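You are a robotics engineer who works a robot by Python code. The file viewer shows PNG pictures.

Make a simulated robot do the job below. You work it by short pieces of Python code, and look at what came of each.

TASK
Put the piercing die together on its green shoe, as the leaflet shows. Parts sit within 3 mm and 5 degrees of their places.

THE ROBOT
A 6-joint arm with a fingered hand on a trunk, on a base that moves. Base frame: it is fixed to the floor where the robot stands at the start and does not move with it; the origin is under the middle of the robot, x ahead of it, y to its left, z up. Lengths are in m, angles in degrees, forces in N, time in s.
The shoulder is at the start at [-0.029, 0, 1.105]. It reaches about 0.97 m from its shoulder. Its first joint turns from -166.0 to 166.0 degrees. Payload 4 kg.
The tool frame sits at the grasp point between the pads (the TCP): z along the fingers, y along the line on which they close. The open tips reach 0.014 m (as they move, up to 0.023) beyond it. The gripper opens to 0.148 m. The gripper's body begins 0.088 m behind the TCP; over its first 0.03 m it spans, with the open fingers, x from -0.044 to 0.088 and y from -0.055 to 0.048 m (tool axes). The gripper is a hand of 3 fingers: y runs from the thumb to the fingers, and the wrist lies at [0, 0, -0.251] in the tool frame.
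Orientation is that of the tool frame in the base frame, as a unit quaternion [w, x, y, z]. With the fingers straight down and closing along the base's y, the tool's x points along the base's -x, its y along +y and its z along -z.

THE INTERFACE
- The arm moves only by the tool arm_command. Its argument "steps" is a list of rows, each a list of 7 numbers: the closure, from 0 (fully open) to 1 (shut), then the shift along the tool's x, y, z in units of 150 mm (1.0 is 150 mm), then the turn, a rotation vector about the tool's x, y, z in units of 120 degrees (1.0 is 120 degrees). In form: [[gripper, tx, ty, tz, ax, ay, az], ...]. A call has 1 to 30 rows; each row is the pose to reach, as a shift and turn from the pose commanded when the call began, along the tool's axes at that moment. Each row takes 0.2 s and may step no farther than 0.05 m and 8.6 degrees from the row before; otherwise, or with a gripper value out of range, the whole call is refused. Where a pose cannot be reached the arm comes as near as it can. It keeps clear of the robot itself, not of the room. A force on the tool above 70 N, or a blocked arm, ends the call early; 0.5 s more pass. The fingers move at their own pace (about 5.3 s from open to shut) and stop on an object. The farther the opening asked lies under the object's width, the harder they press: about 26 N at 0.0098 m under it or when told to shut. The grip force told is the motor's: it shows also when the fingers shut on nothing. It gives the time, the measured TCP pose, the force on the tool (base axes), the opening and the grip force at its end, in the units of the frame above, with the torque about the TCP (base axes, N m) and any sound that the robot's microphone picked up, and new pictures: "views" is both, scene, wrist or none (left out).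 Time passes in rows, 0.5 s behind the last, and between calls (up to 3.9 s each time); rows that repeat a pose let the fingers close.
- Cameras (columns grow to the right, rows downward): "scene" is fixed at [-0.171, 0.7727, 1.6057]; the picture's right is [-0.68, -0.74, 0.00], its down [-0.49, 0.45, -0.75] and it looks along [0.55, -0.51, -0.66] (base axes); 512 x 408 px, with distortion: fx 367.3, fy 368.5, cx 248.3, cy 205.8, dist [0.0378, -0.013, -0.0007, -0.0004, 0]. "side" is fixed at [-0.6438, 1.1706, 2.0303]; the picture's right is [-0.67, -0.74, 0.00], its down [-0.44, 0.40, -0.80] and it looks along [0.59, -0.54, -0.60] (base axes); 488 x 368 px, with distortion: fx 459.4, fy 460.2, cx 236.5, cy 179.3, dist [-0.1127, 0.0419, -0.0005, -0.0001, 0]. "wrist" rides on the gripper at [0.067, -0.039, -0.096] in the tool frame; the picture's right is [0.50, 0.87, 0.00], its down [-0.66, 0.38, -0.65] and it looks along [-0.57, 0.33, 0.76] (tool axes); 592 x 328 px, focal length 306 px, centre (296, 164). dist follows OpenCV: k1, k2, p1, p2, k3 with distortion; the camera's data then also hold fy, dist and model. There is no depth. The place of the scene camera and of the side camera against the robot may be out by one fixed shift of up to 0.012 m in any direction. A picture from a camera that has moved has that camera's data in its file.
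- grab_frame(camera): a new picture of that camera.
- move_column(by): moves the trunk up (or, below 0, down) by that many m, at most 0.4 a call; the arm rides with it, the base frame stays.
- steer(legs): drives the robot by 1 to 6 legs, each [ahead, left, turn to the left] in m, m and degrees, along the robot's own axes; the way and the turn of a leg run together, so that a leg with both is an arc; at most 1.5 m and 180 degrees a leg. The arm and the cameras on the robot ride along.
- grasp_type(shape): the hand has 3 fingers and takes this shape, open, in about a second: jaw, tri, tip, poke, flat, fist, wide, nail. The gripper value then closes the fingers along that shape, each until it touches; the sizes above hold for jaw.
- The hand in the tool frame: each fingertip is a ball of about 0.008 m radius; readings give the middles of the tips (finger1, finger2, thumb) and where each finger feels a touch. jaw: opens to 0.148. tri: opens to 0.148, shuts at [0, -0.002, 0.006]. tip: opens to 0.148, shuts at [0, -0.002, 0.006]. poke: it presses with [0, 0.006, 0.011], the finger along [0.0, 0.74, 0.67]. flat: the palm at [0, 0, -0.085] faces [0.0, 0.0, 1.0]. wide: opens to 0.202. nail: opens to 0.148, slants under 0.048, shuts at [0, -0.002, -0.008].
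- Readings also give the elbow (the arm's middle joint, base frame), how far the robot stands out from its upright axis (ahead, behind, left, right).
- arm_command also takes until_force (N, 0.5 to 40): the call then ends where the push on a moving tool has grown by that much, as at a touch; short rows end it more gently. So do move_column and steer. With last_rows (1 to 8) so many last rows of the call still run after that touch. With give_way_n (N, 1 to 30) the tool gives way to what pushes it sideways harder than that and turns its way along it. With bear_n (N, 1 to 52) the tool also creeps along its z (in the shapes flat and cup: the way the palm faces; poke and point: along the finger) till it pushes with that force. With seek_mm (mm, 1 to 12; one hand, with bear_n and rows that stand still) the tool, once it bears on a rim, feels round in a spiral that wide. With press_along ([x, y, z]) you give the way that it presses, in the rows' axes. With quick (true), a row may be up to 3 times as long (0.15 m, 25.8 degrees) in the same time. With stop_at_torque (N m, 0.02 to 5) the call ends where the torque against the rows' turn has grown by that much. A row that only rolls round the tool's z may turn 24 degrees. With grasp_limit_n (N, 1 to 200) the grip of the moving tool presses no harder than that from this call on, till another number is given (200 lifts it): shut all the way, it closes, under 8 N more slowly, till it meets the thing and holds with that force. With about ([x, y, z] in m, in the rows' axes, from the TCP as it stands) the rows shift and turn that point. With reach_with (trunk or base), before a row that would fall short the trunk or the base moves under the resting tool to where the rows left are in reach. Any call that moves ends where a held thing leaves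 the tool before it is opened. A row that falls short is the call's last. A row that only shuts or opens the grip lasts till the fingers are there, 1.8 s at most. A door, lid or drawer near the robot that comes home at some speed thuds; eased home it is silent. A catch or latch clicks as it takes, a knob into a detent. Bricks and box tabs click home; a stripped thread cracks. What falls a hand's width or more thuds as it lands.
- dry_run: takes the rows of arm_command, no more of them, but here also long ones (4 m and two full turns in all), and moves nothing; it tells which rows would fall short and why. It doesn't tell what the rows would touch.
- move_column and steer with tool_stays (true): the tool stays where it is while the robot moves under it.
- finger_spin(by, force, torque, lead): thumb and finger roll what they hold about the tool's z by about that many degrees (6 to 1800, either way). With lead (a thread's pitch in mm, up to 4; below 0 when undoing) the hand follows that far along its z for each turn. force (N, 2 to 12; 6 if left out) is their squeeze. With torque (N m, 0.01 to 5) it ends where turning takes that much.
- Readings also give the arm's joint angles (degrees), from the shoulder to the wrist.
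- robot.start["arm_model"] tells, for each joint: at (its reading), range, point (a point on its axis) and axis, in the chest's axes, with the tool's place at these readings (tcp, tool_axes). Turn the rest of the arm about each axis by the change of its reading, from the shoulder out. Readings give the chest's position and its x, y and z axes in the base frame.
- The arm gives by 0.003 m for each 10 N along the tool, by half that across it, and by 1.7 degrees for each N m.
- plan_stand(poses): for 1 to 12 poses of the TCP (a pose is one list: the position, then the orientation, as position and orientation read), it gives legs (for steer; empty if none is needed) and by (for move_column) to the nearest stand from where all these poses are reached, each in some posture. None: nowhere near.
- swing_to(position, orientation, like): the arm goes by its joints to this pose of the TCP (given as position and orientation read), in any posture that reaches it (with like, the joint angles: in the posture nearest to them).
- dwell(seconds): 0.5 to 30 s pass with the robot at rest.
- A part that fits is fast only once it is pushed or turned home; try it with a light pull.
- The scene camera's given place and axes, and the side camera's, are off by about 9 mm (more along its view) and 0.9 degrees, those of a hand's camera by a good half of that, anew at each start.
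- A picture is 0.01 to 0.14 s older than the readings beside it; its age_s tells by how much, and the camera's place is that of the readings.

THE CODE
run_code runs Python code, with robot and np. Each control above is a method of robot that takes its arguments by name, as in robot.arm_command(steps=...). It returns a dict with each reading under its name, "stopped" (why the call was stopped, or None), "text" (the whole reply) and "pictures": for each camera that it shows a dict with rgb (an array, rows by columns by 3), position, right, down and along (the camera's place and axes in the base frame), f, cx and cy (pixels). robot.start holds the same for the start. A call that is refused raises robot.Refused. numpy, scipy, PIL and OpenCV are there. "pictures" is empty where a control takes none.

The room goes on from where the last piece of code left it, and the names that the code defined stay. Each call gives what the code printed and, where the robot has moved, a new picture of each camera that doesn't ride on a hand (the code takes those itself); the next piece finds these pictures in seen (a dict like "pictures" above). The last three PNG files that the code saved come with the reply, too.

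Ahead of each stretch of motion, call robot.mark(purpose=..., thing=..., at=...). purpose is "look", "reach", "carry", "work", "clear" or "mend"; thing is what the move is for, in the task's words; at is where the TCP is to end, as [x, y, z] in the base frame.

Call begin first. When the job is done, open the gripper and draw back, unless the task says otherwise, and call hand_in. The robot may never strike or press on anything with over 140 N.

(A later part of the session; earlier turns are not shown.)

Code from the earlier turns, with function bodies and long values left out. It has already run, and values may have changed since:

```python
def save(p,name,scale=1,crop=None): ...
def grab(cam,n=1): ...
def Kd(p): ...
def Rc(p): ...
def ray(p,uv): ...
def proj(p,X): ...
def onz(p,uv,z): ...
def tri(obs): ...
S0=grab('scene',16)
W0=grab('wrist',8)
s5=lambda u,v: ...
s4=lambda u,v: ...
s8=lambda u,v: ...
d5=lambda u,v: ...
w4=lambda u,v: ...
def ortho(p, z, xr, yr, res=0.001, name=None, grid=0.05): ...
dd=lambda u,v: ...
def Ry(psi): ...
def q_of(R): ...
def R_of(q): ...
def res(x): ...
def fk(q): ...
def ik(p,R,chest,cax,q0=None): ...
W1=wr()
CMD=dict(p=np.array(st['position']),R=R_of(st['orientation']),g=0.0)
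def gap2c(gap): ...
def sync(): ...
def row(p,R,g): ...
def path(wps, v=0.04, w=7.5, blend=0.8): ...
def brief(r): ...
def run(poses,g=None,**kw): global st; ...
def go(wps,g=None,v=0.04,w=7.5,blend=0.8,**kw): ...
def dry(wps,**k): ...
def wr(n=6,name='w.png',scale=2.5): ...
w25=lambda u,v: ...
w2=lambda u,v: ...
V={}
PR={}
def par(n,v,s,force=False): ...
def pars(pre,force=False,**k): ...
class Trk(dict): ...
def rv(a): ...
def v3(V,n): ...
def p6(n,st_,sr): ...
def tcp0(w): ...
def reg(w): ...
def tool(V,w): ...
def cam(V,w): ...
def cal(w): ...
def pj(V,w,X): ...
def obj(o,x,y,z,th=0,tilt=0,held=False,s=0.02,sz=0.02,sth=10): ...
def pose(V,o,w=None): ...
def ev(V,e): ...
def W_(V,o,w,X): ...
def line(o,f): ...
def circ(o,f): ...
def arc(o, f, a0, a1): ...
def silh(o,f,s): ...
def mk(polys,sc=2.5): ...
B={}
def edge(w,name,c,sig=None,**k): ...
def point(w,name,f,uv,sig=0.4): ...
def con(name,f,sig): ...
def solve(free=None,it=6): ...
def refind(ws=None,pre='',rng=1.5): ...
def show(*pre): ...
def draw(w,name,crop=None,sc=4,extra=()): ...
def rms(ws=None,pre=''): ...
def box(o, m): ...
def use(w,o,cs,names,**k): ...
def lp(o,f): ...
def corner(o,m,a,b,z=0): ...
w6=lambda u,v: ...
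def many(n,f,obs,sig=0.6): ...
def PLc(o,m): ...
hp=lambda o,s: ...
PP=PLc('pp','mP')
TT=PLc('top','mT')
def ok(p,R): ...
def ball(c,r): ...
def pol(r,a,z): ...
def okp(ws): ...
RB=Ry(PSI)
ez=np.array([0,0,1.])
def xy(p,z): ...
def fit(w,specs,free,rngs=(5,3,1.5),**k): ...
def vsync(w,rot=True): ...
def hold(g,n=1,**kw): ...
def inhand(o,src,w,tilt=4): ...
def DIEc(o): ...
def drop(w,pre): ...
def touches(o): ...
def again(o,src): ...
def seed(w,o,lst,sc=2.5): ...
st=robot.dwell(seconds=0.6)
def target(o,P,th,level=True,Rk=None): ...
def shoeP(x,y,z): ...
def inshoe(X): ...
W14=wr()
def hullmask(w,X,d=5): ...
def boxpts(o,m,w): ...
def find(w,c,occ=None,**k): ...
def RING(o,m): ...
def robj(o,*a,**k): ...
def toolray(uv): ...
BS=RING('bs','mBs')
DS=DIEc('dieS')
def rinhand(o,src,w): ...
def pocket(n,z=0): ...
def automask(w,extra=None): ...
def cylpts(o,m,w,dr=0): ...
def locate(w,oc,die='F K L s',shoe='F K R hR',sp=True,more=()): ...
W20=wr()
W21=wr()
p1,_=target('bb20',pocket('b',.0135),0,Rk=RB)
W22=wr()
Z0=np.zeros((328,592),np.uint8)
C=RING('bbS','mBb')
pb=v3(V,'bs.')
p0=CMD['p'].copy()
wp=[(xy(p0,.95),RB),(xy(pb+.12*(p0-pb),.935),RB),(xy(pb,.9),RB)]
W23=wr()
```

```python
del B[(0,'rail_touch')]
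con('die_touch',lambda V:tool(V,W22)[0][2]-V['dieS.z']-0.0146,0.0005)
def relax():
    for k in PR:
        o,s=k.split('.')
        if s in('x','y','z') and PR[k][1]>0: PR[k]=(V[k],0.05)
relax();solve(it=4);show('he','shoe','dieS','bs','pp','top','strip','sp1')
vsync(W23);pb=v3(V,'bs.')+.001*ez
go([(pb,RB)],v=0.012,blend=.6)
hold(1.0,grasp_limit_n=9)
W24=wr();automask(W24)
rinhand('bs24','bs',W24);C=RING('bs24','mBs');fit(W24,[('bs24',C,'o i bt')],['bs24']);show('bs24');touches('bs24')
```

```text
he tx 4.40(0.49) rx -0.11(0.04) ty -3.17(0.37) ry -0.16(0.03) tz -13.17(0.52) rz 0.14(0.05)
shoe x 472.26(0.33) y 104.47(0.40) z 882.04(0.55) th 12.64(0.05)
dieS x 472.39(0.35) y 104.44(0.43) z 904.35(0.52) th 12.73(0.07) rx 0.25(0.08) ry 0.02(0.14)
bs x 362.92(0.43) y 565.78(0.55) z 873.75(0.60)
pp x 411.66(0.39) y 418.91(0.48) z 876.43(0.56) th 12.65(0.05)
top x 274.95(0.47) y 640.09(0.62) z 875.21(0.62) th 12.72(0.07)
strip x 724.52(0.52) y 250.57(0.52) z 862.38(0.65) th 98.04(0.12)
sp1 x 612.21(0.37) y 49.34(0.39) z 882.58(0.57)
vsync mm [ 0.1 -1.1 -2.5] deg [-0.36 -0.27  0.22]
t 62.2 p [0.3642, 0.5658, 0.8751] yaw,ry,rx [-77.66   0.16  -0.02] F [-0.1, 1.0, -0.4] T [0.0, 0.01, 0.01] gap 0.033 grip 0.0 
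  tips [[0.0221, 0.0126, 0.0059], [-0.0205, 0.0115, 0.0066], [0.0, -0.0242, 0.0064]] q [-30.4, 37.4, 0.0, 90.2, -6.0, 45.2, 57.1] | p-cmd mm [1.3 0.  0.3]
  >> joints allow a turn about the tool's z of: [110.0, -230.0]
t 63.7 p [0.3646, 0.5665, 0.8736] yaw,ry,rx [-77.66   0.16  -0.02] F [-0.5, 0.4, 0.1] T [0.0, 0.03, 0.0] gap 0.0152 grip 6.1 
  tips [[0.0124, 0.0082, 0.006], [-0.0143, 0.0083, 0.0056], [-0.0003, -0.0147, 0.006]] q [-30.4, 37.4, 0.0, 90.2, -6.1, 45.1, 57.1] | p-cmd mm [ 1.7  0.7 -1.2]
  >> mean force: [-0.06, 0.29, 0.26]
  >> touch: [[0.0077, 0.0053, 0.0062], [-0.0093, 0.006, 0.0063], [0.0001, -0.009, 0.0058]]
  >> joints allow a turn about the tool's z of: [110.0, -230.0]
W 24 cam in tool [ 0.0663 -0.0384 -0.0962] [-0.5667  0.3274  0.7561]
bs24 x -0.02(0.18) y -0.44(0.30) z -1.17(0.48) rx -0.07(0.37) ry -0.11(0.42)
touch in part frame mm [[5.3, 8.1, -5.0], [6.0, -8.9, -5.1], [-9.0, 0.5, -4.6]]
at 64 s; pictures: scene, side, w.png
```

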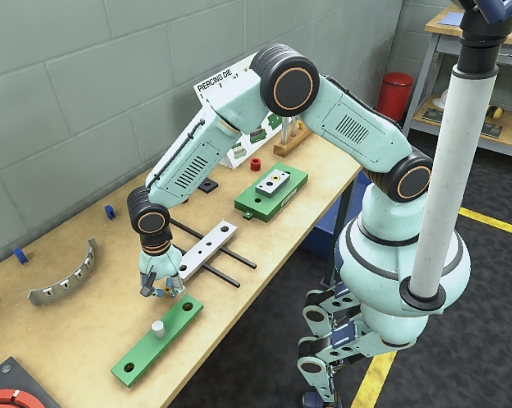

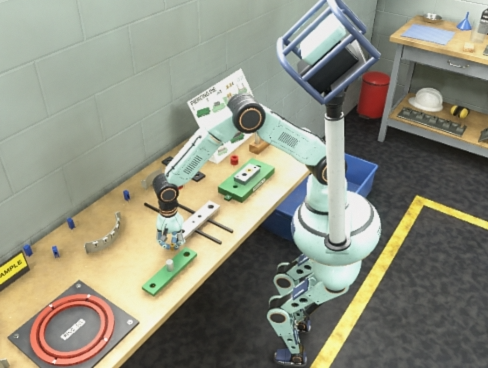

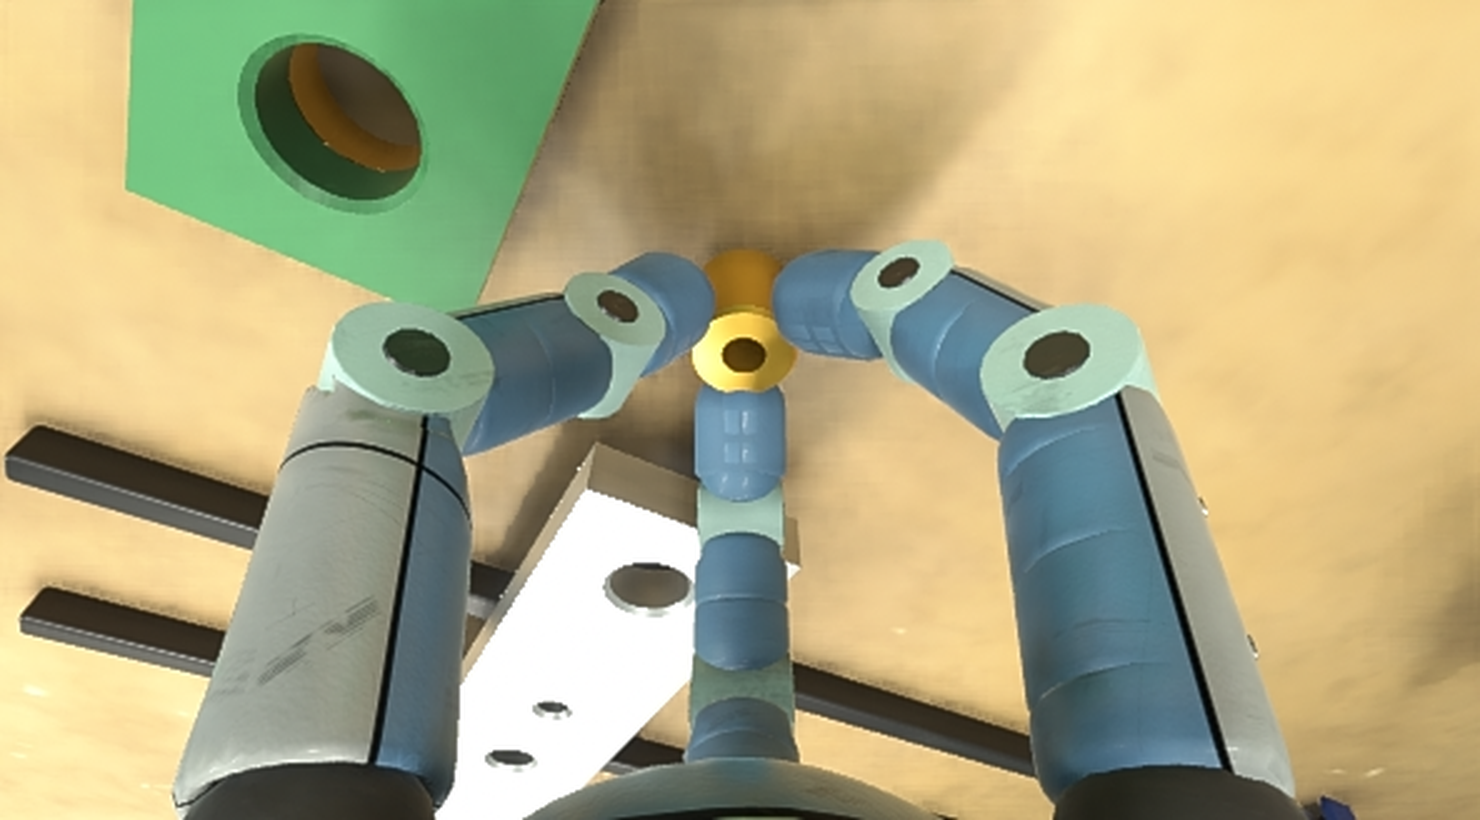

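```python
p1,R1=target('bs24',pocket('s',.027),0,Rk=RB);p0=CMD['p'].copy()
robot.mark(purpose='carry',thing='small die button',at=list(pocket('s',.016)))
wp=[(xy(p0,.93),RB),(xy(p1+.08*(p0-p1),.955),RB),(p1,RB)];print(okp(wp));go(wp,blend=.7)
W25=wr();automask(W25)
again('bs25','bs24');C=RING('bs25','mBs');fit(W25,[('bs25',C,'o i bt')],['bs25'],rngs=(6,3,1.5))
locate(W25,hullmask(W25,cylpts('bs25','mBs',W25)),die='F K L dL')
show('bs25','W25');rms([W25]);touches('bs25');print(inshoe(W_(V,'bs25',W25,np.array([0,0,-.022]))),inshoe(pocket('s')));draw(W25,'w.png',(130,0,460,260),4,[DS['s']])
```

```text
every row is in reach
t 67.2 p [0.4658, 0.1242, 0.9327] yaw,ry,rx [-77.66   0.16  -0.02] F [-0.3, -0.4, -1.1] T [0.01, 0.01, -0.01] gap 0.0159 grip 6.3 
  tips [[0.0124, 0.0082, 0.006], [-0.0151, 0.0075, 0.0055], [-0.0003, -0.0147, 0.006]] q [24.9, 7.1, 0.0, 133.4, 7.0, 31.9, -8.0] | p-cmd mm [-2.1 -0.2  0.1]
  >> touch: [[0.0078, 0.0058, 0.0062], [-0.009, 0.0063, 0.0058], [0.0001, -0.0091, 0.0062]]
  >> joints allow a turn about the tool's z of: [180.0, -160.0]
W 25 cam in tool [ 0.0663 -0.0376 -0.0946] [-0.5655  0.3294  0.7561]
bs25 x -0.05(0.19) y 0.02(0.30) z -0.57(0.49) rx -0.83(0.35) ry 0.22(0.41)
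W25 tx 0.44(0.04) rx 0.13(0.03) ty -0.00(0.05) ry 0.03(0.04) tz -0.52(0.09) rz -0.04(0.02)
W25 bs25:o -0.03/0.36; W25 bs25:i 0.00/0.13; W25 bs25:bt -0.00/0.16; W25 dieS:F -0.01/0.19; W25 dieS:K 0.01/0.08; W25 dieS:L -0.00/0.11; W25 dieS:dL 0.50/0.74; W25 shoe:F 0.02/0.24; W25 shoe:K 0.02/0.14; W25 shoe:R 0.01/0.16; W25 shoe:hR 0.01/0.09; W25 sp1:of 0.01/0.24; W25 sp1:i 0.07/0.23; W25 sp1:s1 0.01/0.26; W25 sp1:s2 0.01/0.22; W25 sp1:bt 0.08/0.14
touch in part frame mm [[5.9, 7.9, -5.5], [6.4, -8.9, -5.3], [-9.0, 0.2, -5.7]]
[[-1.04 20.2  27.02]] [ 0.09 19.99 22.39]
at 67 s; pictures: scene, side, w.png
```

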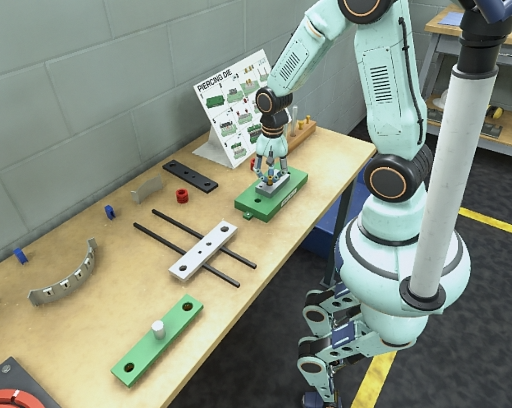

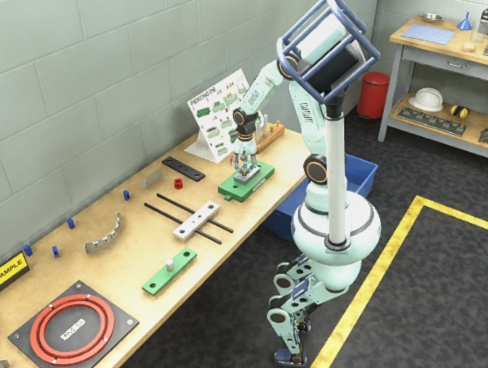

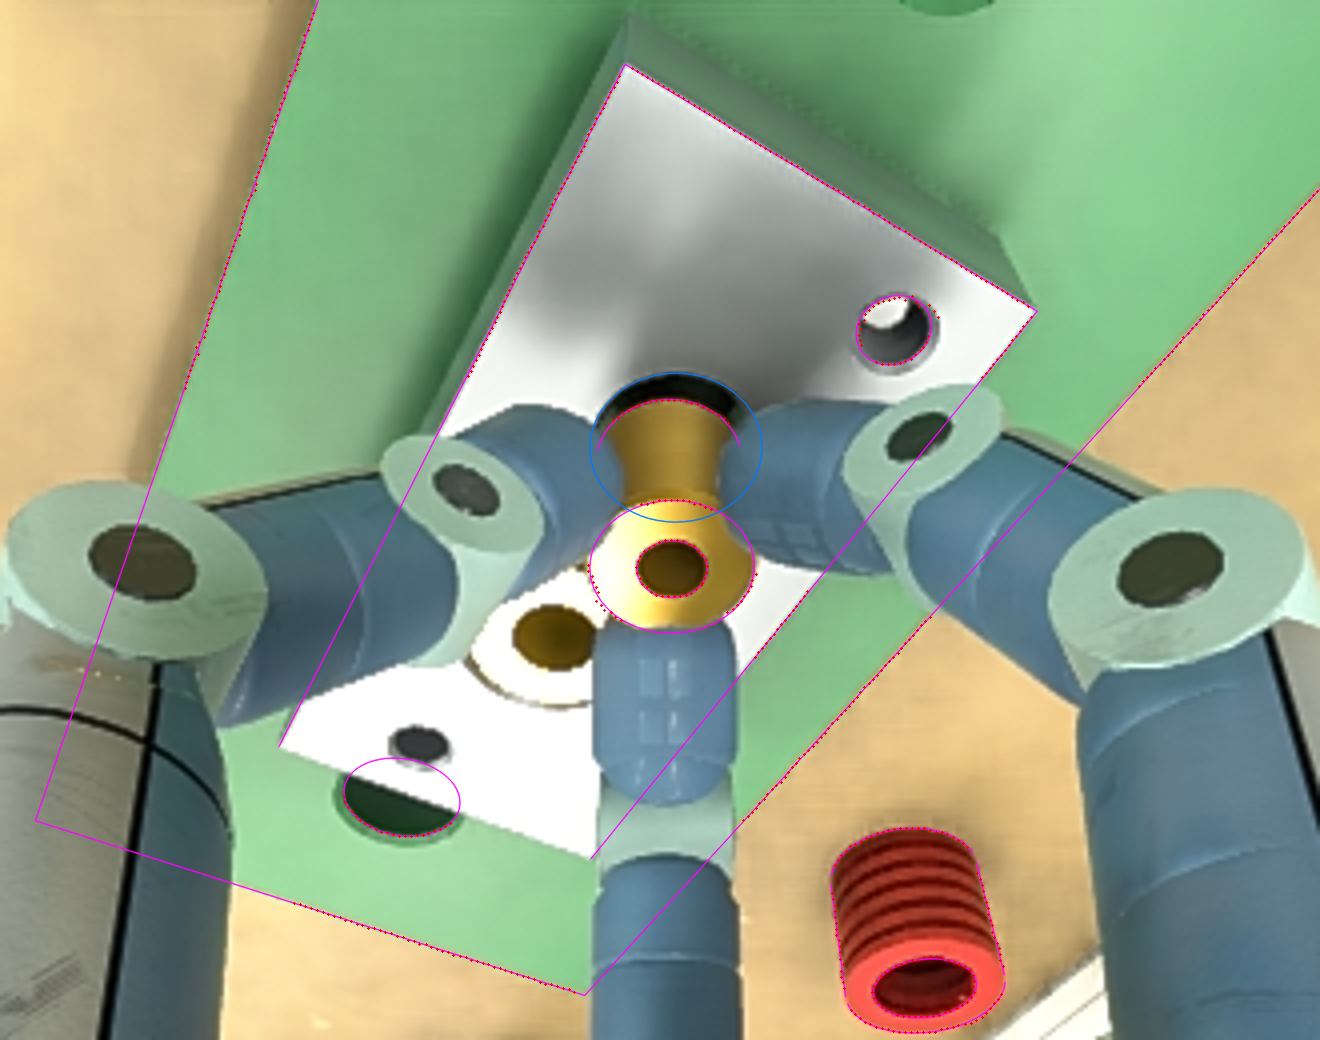

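```python
vsync(W25,False);p1,_=target('bs25',pocket('s'),0,Rk=RB);zt=V['dieS.z']+.0155
go([(xy(p1,CMD['p'][2]-.002),RB),(xy(p1,zt),RB)],v=.003,blend=.3,until_force=6)
if st['position'][2]<zt+.003:
    robot.mark(purpose='clear',thing='small die button',at=list(xy(CMD['p'],.95)))
    hold(gap2c(.04))
W26=wr();automask(W26)
save(W1,'wa.png',6,(100,90,280,250));save(W0,'wb.png',7,(125,170,275,325))
```

```text
vsync mm [-0.9 -0.2 -1. ] deg [ 0.14  0.15 -0.25]
t 68.7 p [0.4673, 0.1237, 0.9196] yaw,ry,rx [-77.66   0.16  -0.02] F [0.2, 0.8, 0.0] T [0.03, 0.03, -0.01] gap 0.0159 grip 9.2 
  tips [[0.0124, 0.0082, 0.006], [-0.0151, 0.0075, 0.0055], [-0.0003, -0.0147, 0.006]] q [24.8, 9.0, 0.0, 133.6, 7.3, 29.9, -8.2] | p-cmd mm [-0.7 -0.3 -0.2]
  >> touch: [[0.0077, 0.0052, 0.0058], [-0.0088, 0.0058, 0.0053], [0.0003, -0.0087, 0.0063]]
  >> joints allow a turn about the tool's z of: [180.0, -160.0]
t 69.8 p [0.4676, 0.1235, 0.9197] yaw,ry,rx [-77.66   0.16  -0.02] F [0.8, -0.1, 0.3] T [-0.01, 0.01, 0.05] gap 0.0408 grip 0.0 
  tips [[0.0239, 0.0146, 0.0056], [-0.0239, 0.0141, 0.006], [-0.0008, -0.0283, 0.0055]] q [24.8, 9.0, 0.0, 133.6, 7.2, 29.9, -8.2] | p-cmd mm [-0.4 -0.5 -0.1]
  >> mean force: [-0.29, 0.47, -0.14]
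  >> joints allow a turn about the tool's z of: [180.0, -160.0]
W 26 cam in tool [ 0.0666 -0.0373 -0.0961] [-0.566   0.3272  0.7566]
at 70 s; pictures: scene, side, w.png, wa.png, wb.png
```

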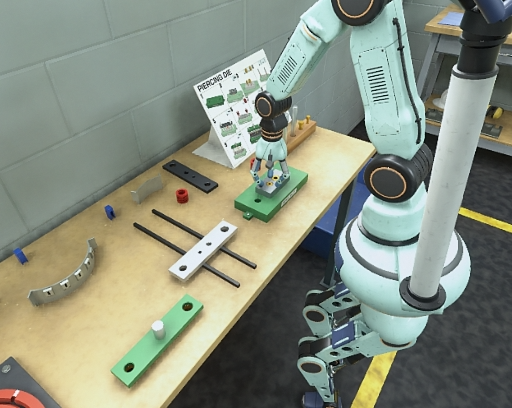

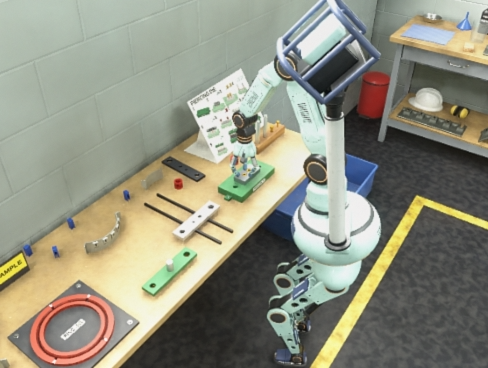

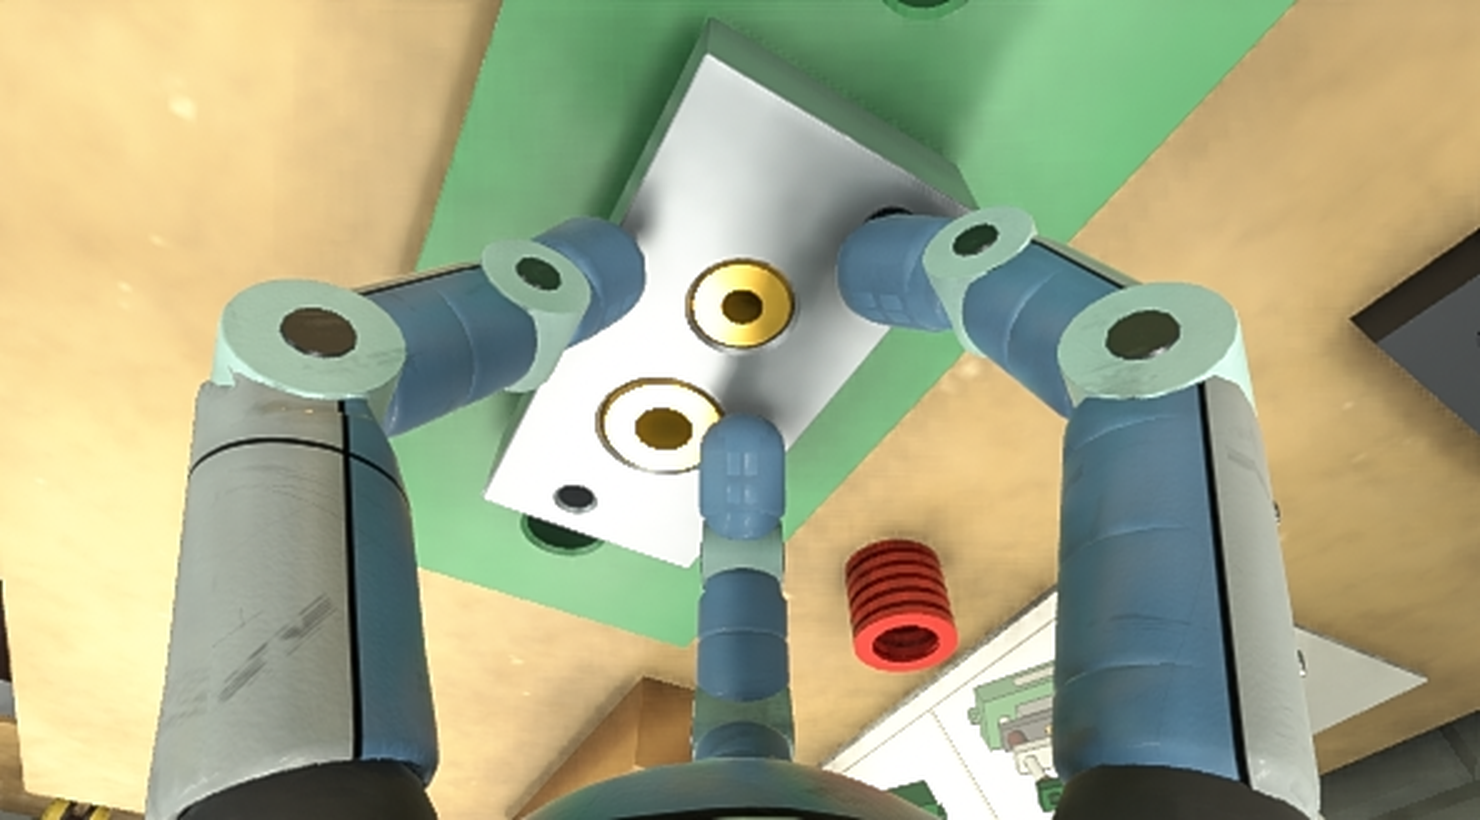

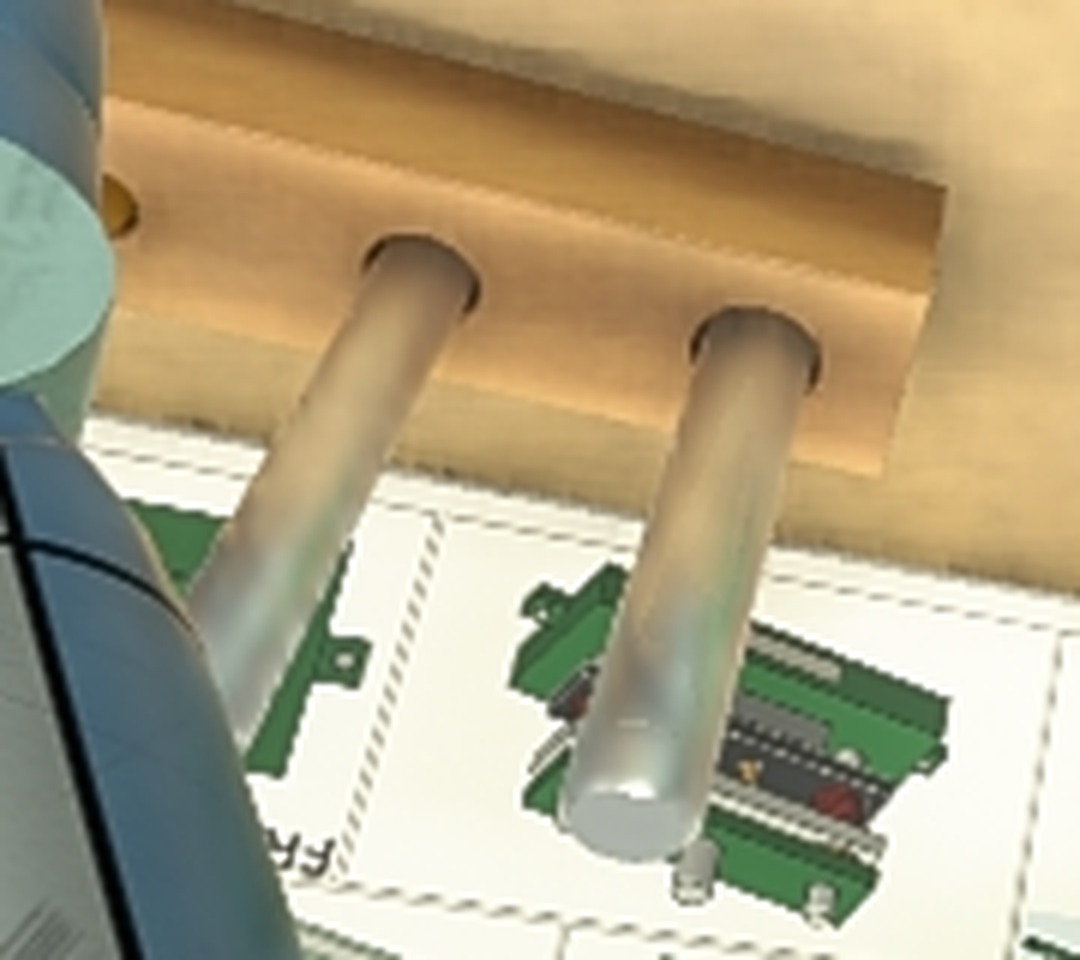

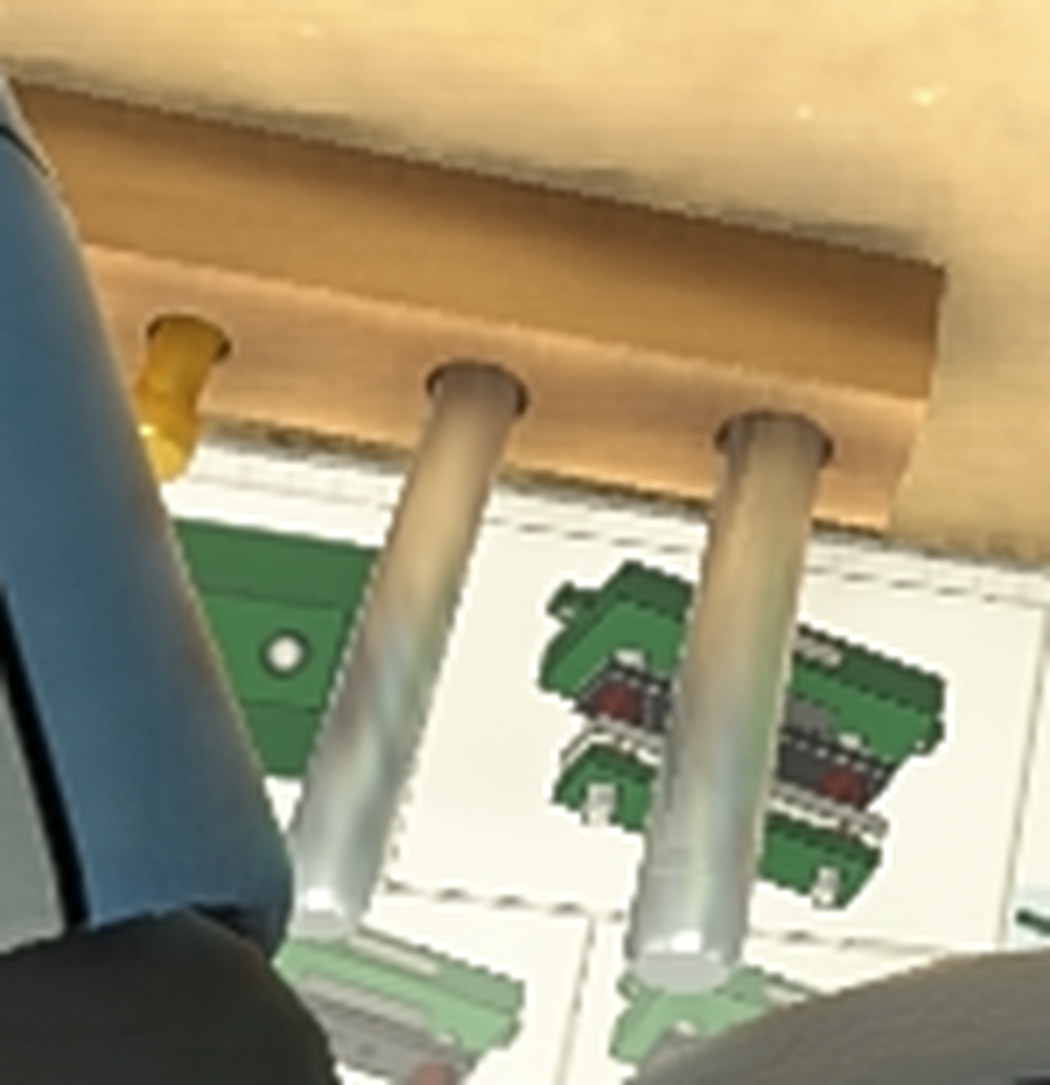

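```python
locate(W26,Z0,die='F K L R')
robj('bsS',*pocket('s'),s=.002,sz=.003);C=RING('bsS','mBs');fit(W26,[('bsS',C,'i o')],['bsS'],rngs=(2,1));print('button',inshoe(v3(V,'bsS.')))
a6=lambda u,v:(100+u/6,90+v/6);b7=lambda u,v:(125+u/7,170+v/7)
obj('rack',0.64,-0.185,0.884,12.6);pars('mR',w=(.045,.01),l=(.24,.02),h=(.032,.005));RK=box('rack','mR')
many('rk_fl',corner('rack','mR',-1,1),[(W1,a6(930,296)),(W0,b7(927,399))])
many('rk_kl',corner('rack','mR',1,1),[(W1,a6(879,477)),(W0,b7(886,529))])
many('rk_flb',corner('rack','mR',-1,1,1),[(W1,a6(946,188)),(W0,b7(945,268)),(W26,w25(643,678)),(W14,w25(612,637))])
many('rk_fr',corner('rack','mR',-1,-1),[(W1,w2(52,167)),(S0,s8(1050,655))])
def POST(o,m):
    return dict(t=circ(o,lambda V:(0,0,0,V[m+'.ri'])),tf=arc(o,lambda V:(0,0,0,V[m+'.ri']),125,235),s1=silh(o,lambda V:(0,0,-.012,-V[m+'.h']+.004,V[m+'.r']),1),s2=silh(o,lambda V:(0,0,-.012,-V[m+'.h']+.004,V[m+'.r']),-1),
      u1=silh(o,lambda V:(0,0,-.012,-.105,V[m+'.r']),1),u2=silh(o,lambda V:(0,0,-.012,-.105,V[m+'.r']),-1),bt=arc(o,lambda V:(0,0,-V[m+'.h']+.001,V[m+'.r']),-70,70))
pars('mP1',r=(.010,.001),ri=(.0075,.001),h=(.15,.004));pars('mP2',r=(.008,.001),ri=(.0055,.001),h=(.15,.004))
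robj('p1',.621,-.097,1.005,tilt=2);robj('p2',.634,-.16,1.005,tilt=2);P1=POST('p1','mP1');P2=POST('p2','mP2')
o0=lambda o:lp(o,lambda V:(0,0,0))
many('p1t',o0('p1'),[(W1,a6(628,827)),(W0,b7(682,970)),(S0,s8(805,592))]);many('p2t',o0('p2'),[(W0,b7(324,922)),(S0,s8(880,533))])
solve(['rack.','mR.','p1.','p2.'])
for r in (3,1.5):
    for w in (W0,W1,S0):
        use(w,'p1',P1,'u1 u2',rng=min(r,2) if w is S0 else r);use(w,'p2',P2,'u1 u2',rng=min(r,2) if w is S0 else r)
    for w in (W0,W1): use(w,'rack',RK,'F f',rng=r)
    solve(['rack.','mR.','p1.','p2.','mP1.','mP2.'])
show('rack','mR','p1','mP1','p2','mP2');draw(W1,'wa.png',(20,60,280,250),5)
print(onz(cal(W1),[a6(756,355),a6(421,280)],V['rack.z']),onz(cal(W0),[b7(775,442),b7(476,392),b7(189,340)],V['rack.z']))
```

```text
button [-0.5  20.83 23.43]
rack x 639.23(0.55) y -185.09(0.33) z 890.46(0.30) th 12.65(0.09)
mR w 49.47(0.91) l 237.79(0.64) h 39.24(0.21)
p1 x 620.37(0.72) y -97.81(0.20) z 1005.96(0.64) rx 0.08(0.20) ry -0.32(0.67)
mP1 r 11.01(0.07) ri 7.50(0.00) h 150.00(0.00)
p2 x 634.79(0.86) y -161.30(0.17) z 1005.73(0.79) rx 0.01(0.16) ry -0.55(0.82)
mP2 r 8.94(0.07) ri 5.50(0.00) h 150.00(0.00)
[[ 0.6194 -0.0983  0.8905]
 [ 0.6344 -0.1614  0.8905]] [[ 0.619  -0.0983  0.8905]
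 [ 0.6346 -0.1616  0.8905]
 [ 0.6476 -0.2199  0.8905]]
at 70 s; pictures: wa.png
```

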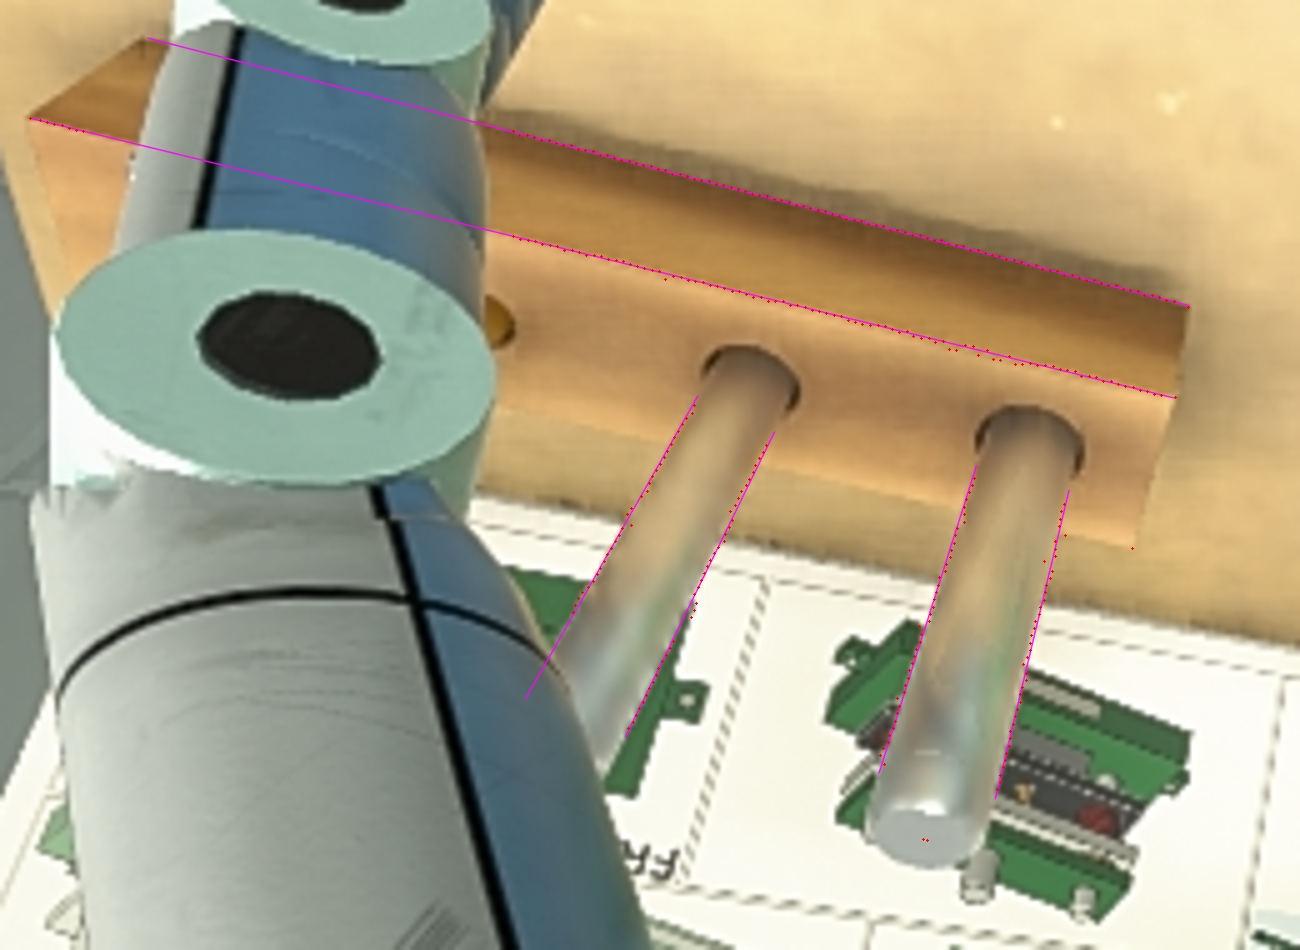

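```python
vsync(W26,False);CMD['R']=RB;p0=CMD['p'].copy();pp_=v3(V,'p1.')
robot.mark(purpose='reach',thing='thick guide post',at=list(xy(pp_,.975)))
wp=[(xy(p0+.05*(pp_-p0),.97),RB),(xy(p0+.6*(pp_-p0),1.055),RB),(xy(pp_,1.035),RB)];print(okp(wp));go(wp,g=gap2c(.04),blend=.7)
W27=wr();automask(W27)
draw(W27,'w.png',None,2.5,[P1['t'],P1['u1'],P1['u2'],P2['t'],RK['F'],RK['K'],RK['L'],RK['l']])
```

```text
vsync mm [ 0.5  0.  -0.2] deg [ 0.04  0.07 -0.27]
every row is in reach
t 72.2 p [0.6175, -0.0987, 1.0351] yaw,ry,rx [-77.66   0.16  -0.02] F [0.0, 0.1, 0.4] T [-0.01, -0.01, 0.0] gap 0.0408 grip 0.1 
  tips [[0.0239, 0.0146, 0.0056], [-0.0239, 0.0141, 0.006], [-0.0008, -0.0283, 0.0055]] q [55.4, 20.9, 0.0, 93.8, 8.1, 60.8, -36.5] | p-cmd mm [-2.9 -0.9  0.1]
  >> joints allow a turn about the tool's z of: [210.0, -130.0]
W 27 cam in tool [ 0.0661 -0.0364 -0.0966] [-0.5642  0.3252  0.7589]
at 72 s; pictures: scene, side, w.png
```

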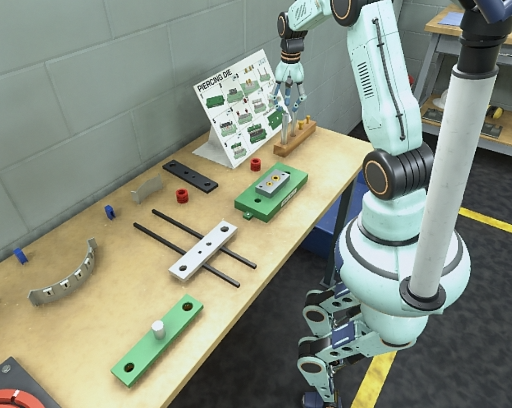

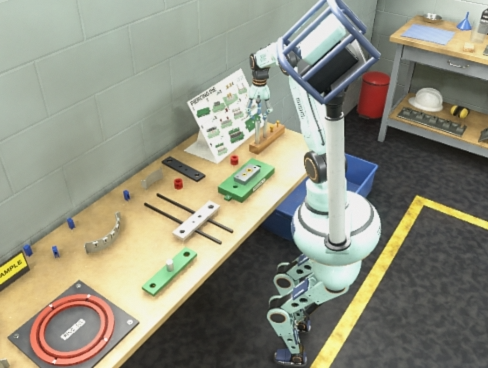

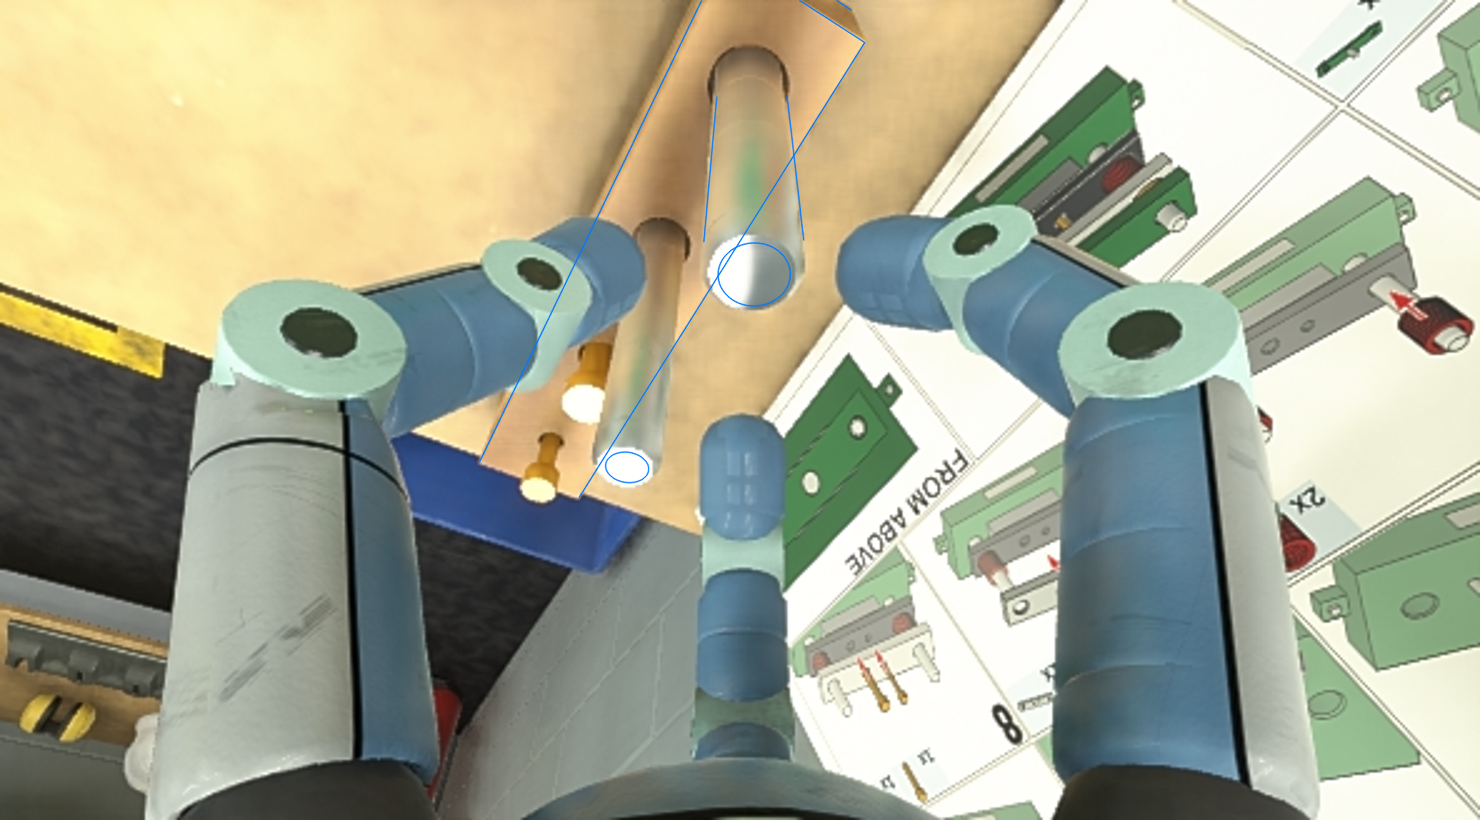

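```python
V['mP1.ri']=.0085;V['mP2.ri']=.0067
oc=hullmask(W27,cylpts('p1','mP1',W27))|hullmask(W27,cylpts('p2','mP2',W27))
for r in (3,1.5):
    use(W27,'rack',RK,'F K L',rng=r,occ=oc);use(W27,'p1',P1,'t u1 u2',rng=r);use(W27,'p2',P2,'t u1 u2',rng=r);use(W1,'p1',P1,'tf',rng=r)
    solve(['W27.','rack.','mR.','p1.','p2.','mP1.','mP2.'])
show('W27','rack','p1','mP1','p2','mP2');draw(W27,'wa.png',(180,0,360,210),6)
vsync(W27);pp_=W_(V,'p1',None,np.array([0,0,-.036]))[0]
go([(xy(pp_,1.025),RB),(xy(pp_,.975),RB)],v=.018,blend=.6)
hold(1.0,grasp_limit_n=18)
W28=wr();automask(W28)
```

```text
W27 tx 1.16(0.23) rx 0.00(0.07) ty 0.20(0.24) ry -0.10(0.07) tz -0.38(0.40) rz -0.01(0.07)
rack x 639.59(0.25) y -184.61(0.29) z 890.96(0.25) th 12.75(0.07)
p1 x 621.16(0.26) y -97.61(0.13) z 1005.62(0.22) rx -0.01(0.12) ry -0.04(0.17)
mP1 r 10.96(0.05) ri 9.05(0.07) h 150.00(0.00)
p2 x 635.68(0.27) y -161.30(0.16) z 1005.49(0.35) rx 0.02(0.15) ry 0.13(0.19)
mP2 r 8.94(0.05) ri 7.28(0.09) h 150.00(0.00)
vsync mm [-0.7 -0.6 -0. ] deg [ 0.07  0.15 -0.29]
t 73.5 p [0.6203, -0.0984, 0.9752] yaw,ry,rx [-77.09   0.16  -0.02] F [1.0, 0.3, 1.2] T [0.01, 0.04, -0.02] gap 0.0408 grip 0.1 
  tips [[0.0239, 0.0146, 0.0056], [-0.0239, 0.0141, 0.006], [-0.0008, -0.0283, 0.0055]] q [54.3, 25.4, 0.0, 97.5, 8.7, 52.6, -37.2] | p-cmd mm [-0.9 -0.8  0.2]
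  >> joints allow a turn about the tool's z of: [210.0, -130.0]
t 75.2 p [0.6202, -0.0983, 0.9752] yaw,ry,rx [-77.09   0.07  -0.09] F [-0.1, -0.5, 1.2] T [0.0, 0.0, 0.06] gap 0.0182 grip 12.4 
  tips [[0.0139, 0.009, 0.0062], [-0.0142, 0.0081, 0.0049], [-0.0002, -0.0163, 0.0052]] q [54.3, 25.4, 0.0, 97.5, 8.7, 52.6, -37.2] | p-cmd mm [-1.  -0.7  0.2]
  >> mean force: [-0.12, -0.09, 0.27]
  >> touch: [[0.0102, 0.0061, 0.0062], [-0.0088, 0.0048, 0.0045], [0.0008, -0.0111, 0.0053]]
  >> joints allow a turn about the tool's z of: [210.0, -130.0]
W 28 cam in tool [ 0.0659 -0.0368 -0.095 ] [-0.5661  0.3253  0.7574]
at 75 s; pictures: scene, side, wa.png, w.png
```

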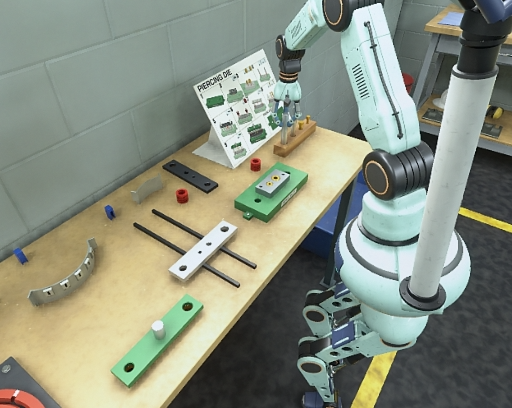

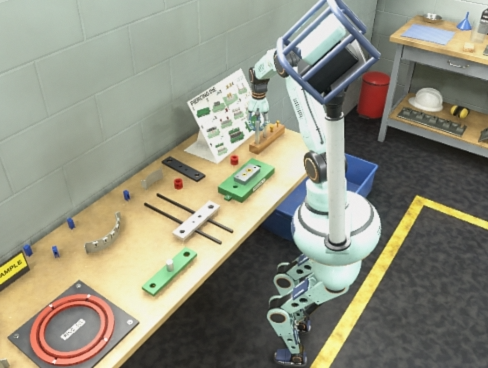

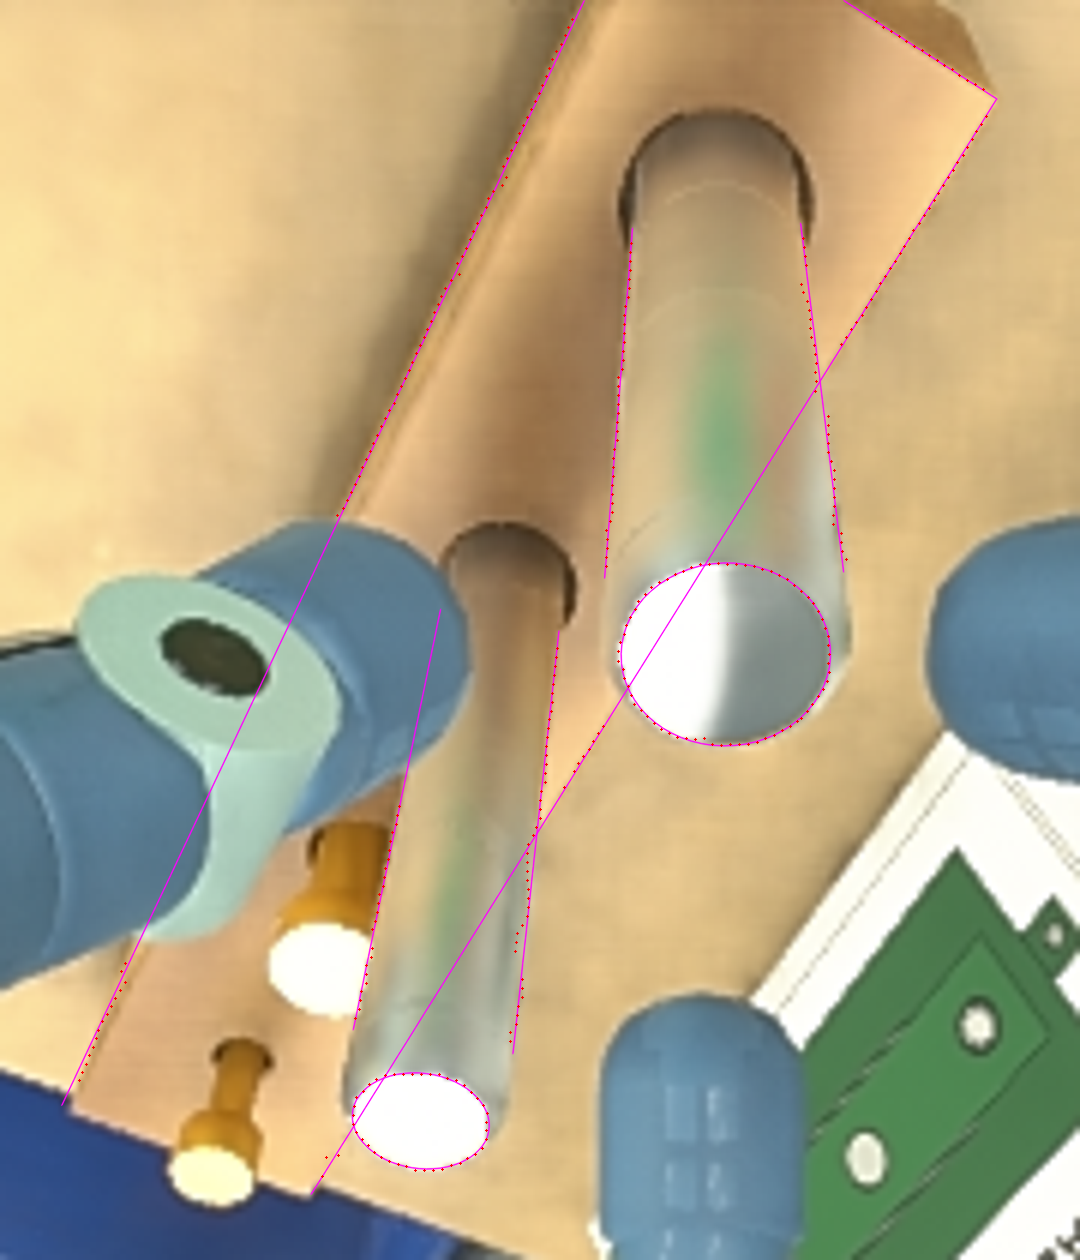

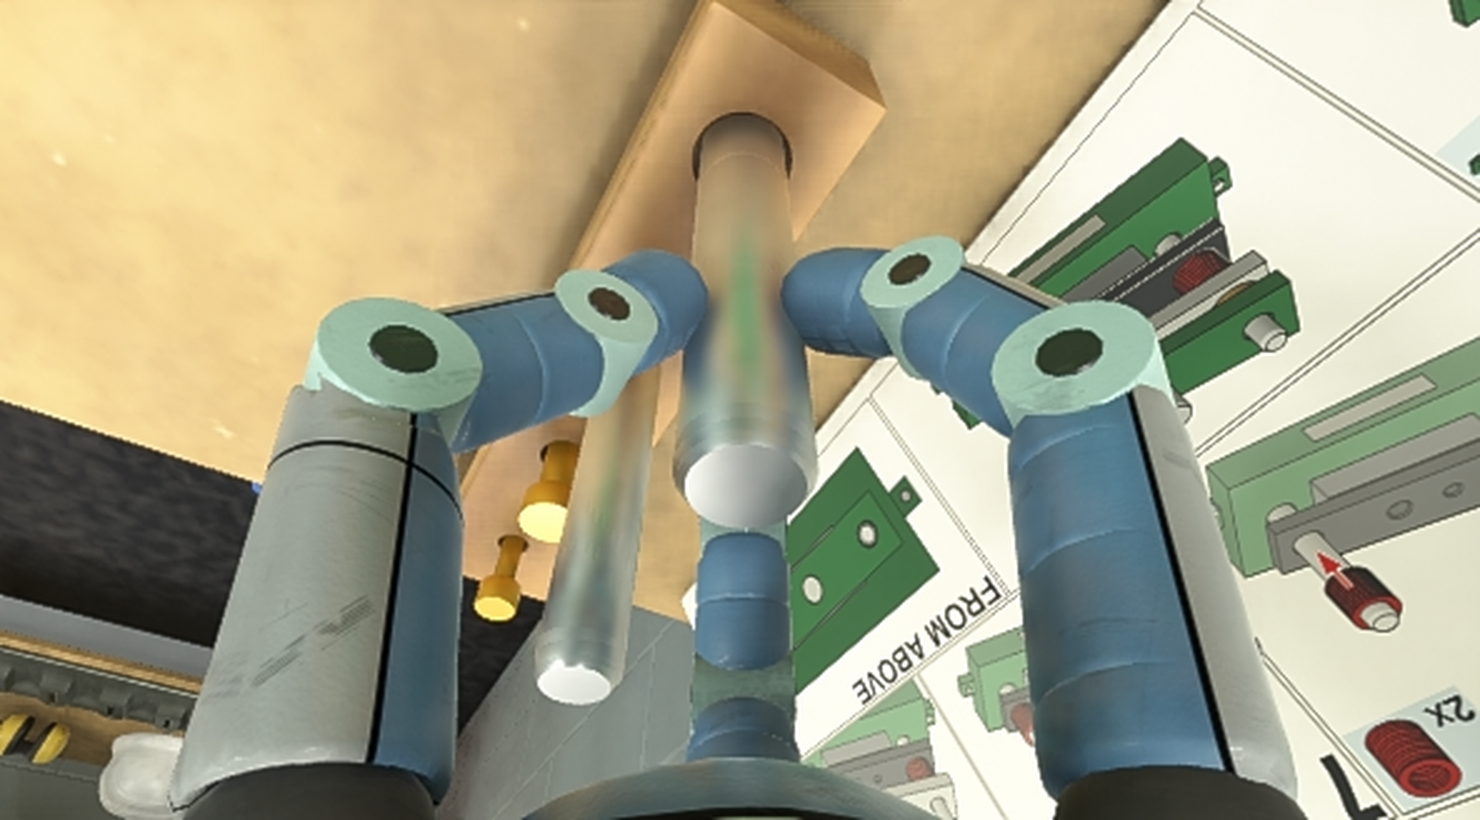

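```python
drop(W27,'rack:F');use(W27,'rack',RK,'f',rng=3,occ=oc)
oc=hullmask(W28,cylpts('p1','mP1',W28))|hullmask(W28,cylpts('p2','mP2',W28))
for r in (4,1.5):
    use(W28,'rack',RK,'f K L l',rng=r,occ=oc);use(W28,'p2',P2,'t u1 u2',rng=r);solve(['W27.','W28.','rack.','mR.','p1.','p2.','mP1.','mP2.'])
rinhand('p28','p1',W28);C=POST('p28','mP1');fit(W28,[('p28',C,'t u1 u2')],['p28'],rngs=(3,1.5));show('rack','mR','p1','p2','p28');touches('p28')
p0=CMD['p'].copy();hR=shoeP(0,-V['mS.p'],0);hL=shoeP(0,V['mS.p'],0)
p1=hR+ez*(.15-V['p28.z']+.010)
robot.mark(purpose='carry',thing='thick guide post',at=list(xy(hR,.975)))
wp=[(xy(p0,1.045),RB),(xy(p1+.1*(p0-p1),1.04),RB),(p1,RB)];print(okp(wp))
ps=path(wp,v=.02,blend=.6);print([np.round((a-p0)*1e3,1) for a,b in ps[:5]]);run(ps)
W29=wr();automask(W29);S29=grab('scene',8);S29['id']='S';save(S29,'s.png',10,(250,100,330,200))
```

```text
rack x 639.75(0.24) y -185.12(0.28) z 890.06(0.24) th 12.71(0.07)
mR w 49.57(0.12) l 238.27(0.58) h 39.35(0.20)
p1 x 620.13(0.24) y -97.78(0.12) z 1006.32(0.22) rx -0.08(0.12) ry -0.02(0.16)
p2 x 634.54(0.23) y -161.30(0.16) z 1006.20(0.30) rx 0.02(0.15) ry 0.09(0.14)
p28 x 0.10(0.16) y -0.13(0.26) z 31.79(0.33) rx 0.04(0.35) ry 0.18(0.20)
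touch in part frame mm [[6.1, 10.3, -38.0], [4.8, -8.7, -36.3], [-11.1, 0.9, -37.1]]
every row is in reach
[array([0. , 0. , 7.3]), array([ 0. ,  0. , 24.6]), array([ 0. ,  0. , 44.1]), array([-1.4,  1.2, 61.7]), array([-10. ,   9.2,  69.1])]
t 78.7 p [0.4895, 0.0198, 1.0117] yaw,ry,rx [-77.09   0.07  -0.09] F [0.2, -0.3, -3.3] T [0.02, 0.02, -0.01] gap 0.0182 grip 18.0 
  tips [[0.0149, 0.0076, 0.005], [-0.0132, 0.0067, 0.0053], [-0.0002, -0.0163, 0.0052]] q [43.7, 1.4, 0.0, 125.5, 8.1, 47.3, -26.8] | p-cmd mm [-1.3 -1.9  1.4]
  >> touch: [[0.0096, 0.0045, 0.0056], [-0.0099, 0.0054, 0.0044], [0.001, -0.0108, 0.0055]]
  >> joints allow a turn about the tool's z of: [200.0, -140.0]
W 29 cam in tool [ 0.0664 -0.0376 -0.0945] [-0.5661  0.3249  0.7575]
at 79 s; pictures: scene, side, w.png, s.png
```

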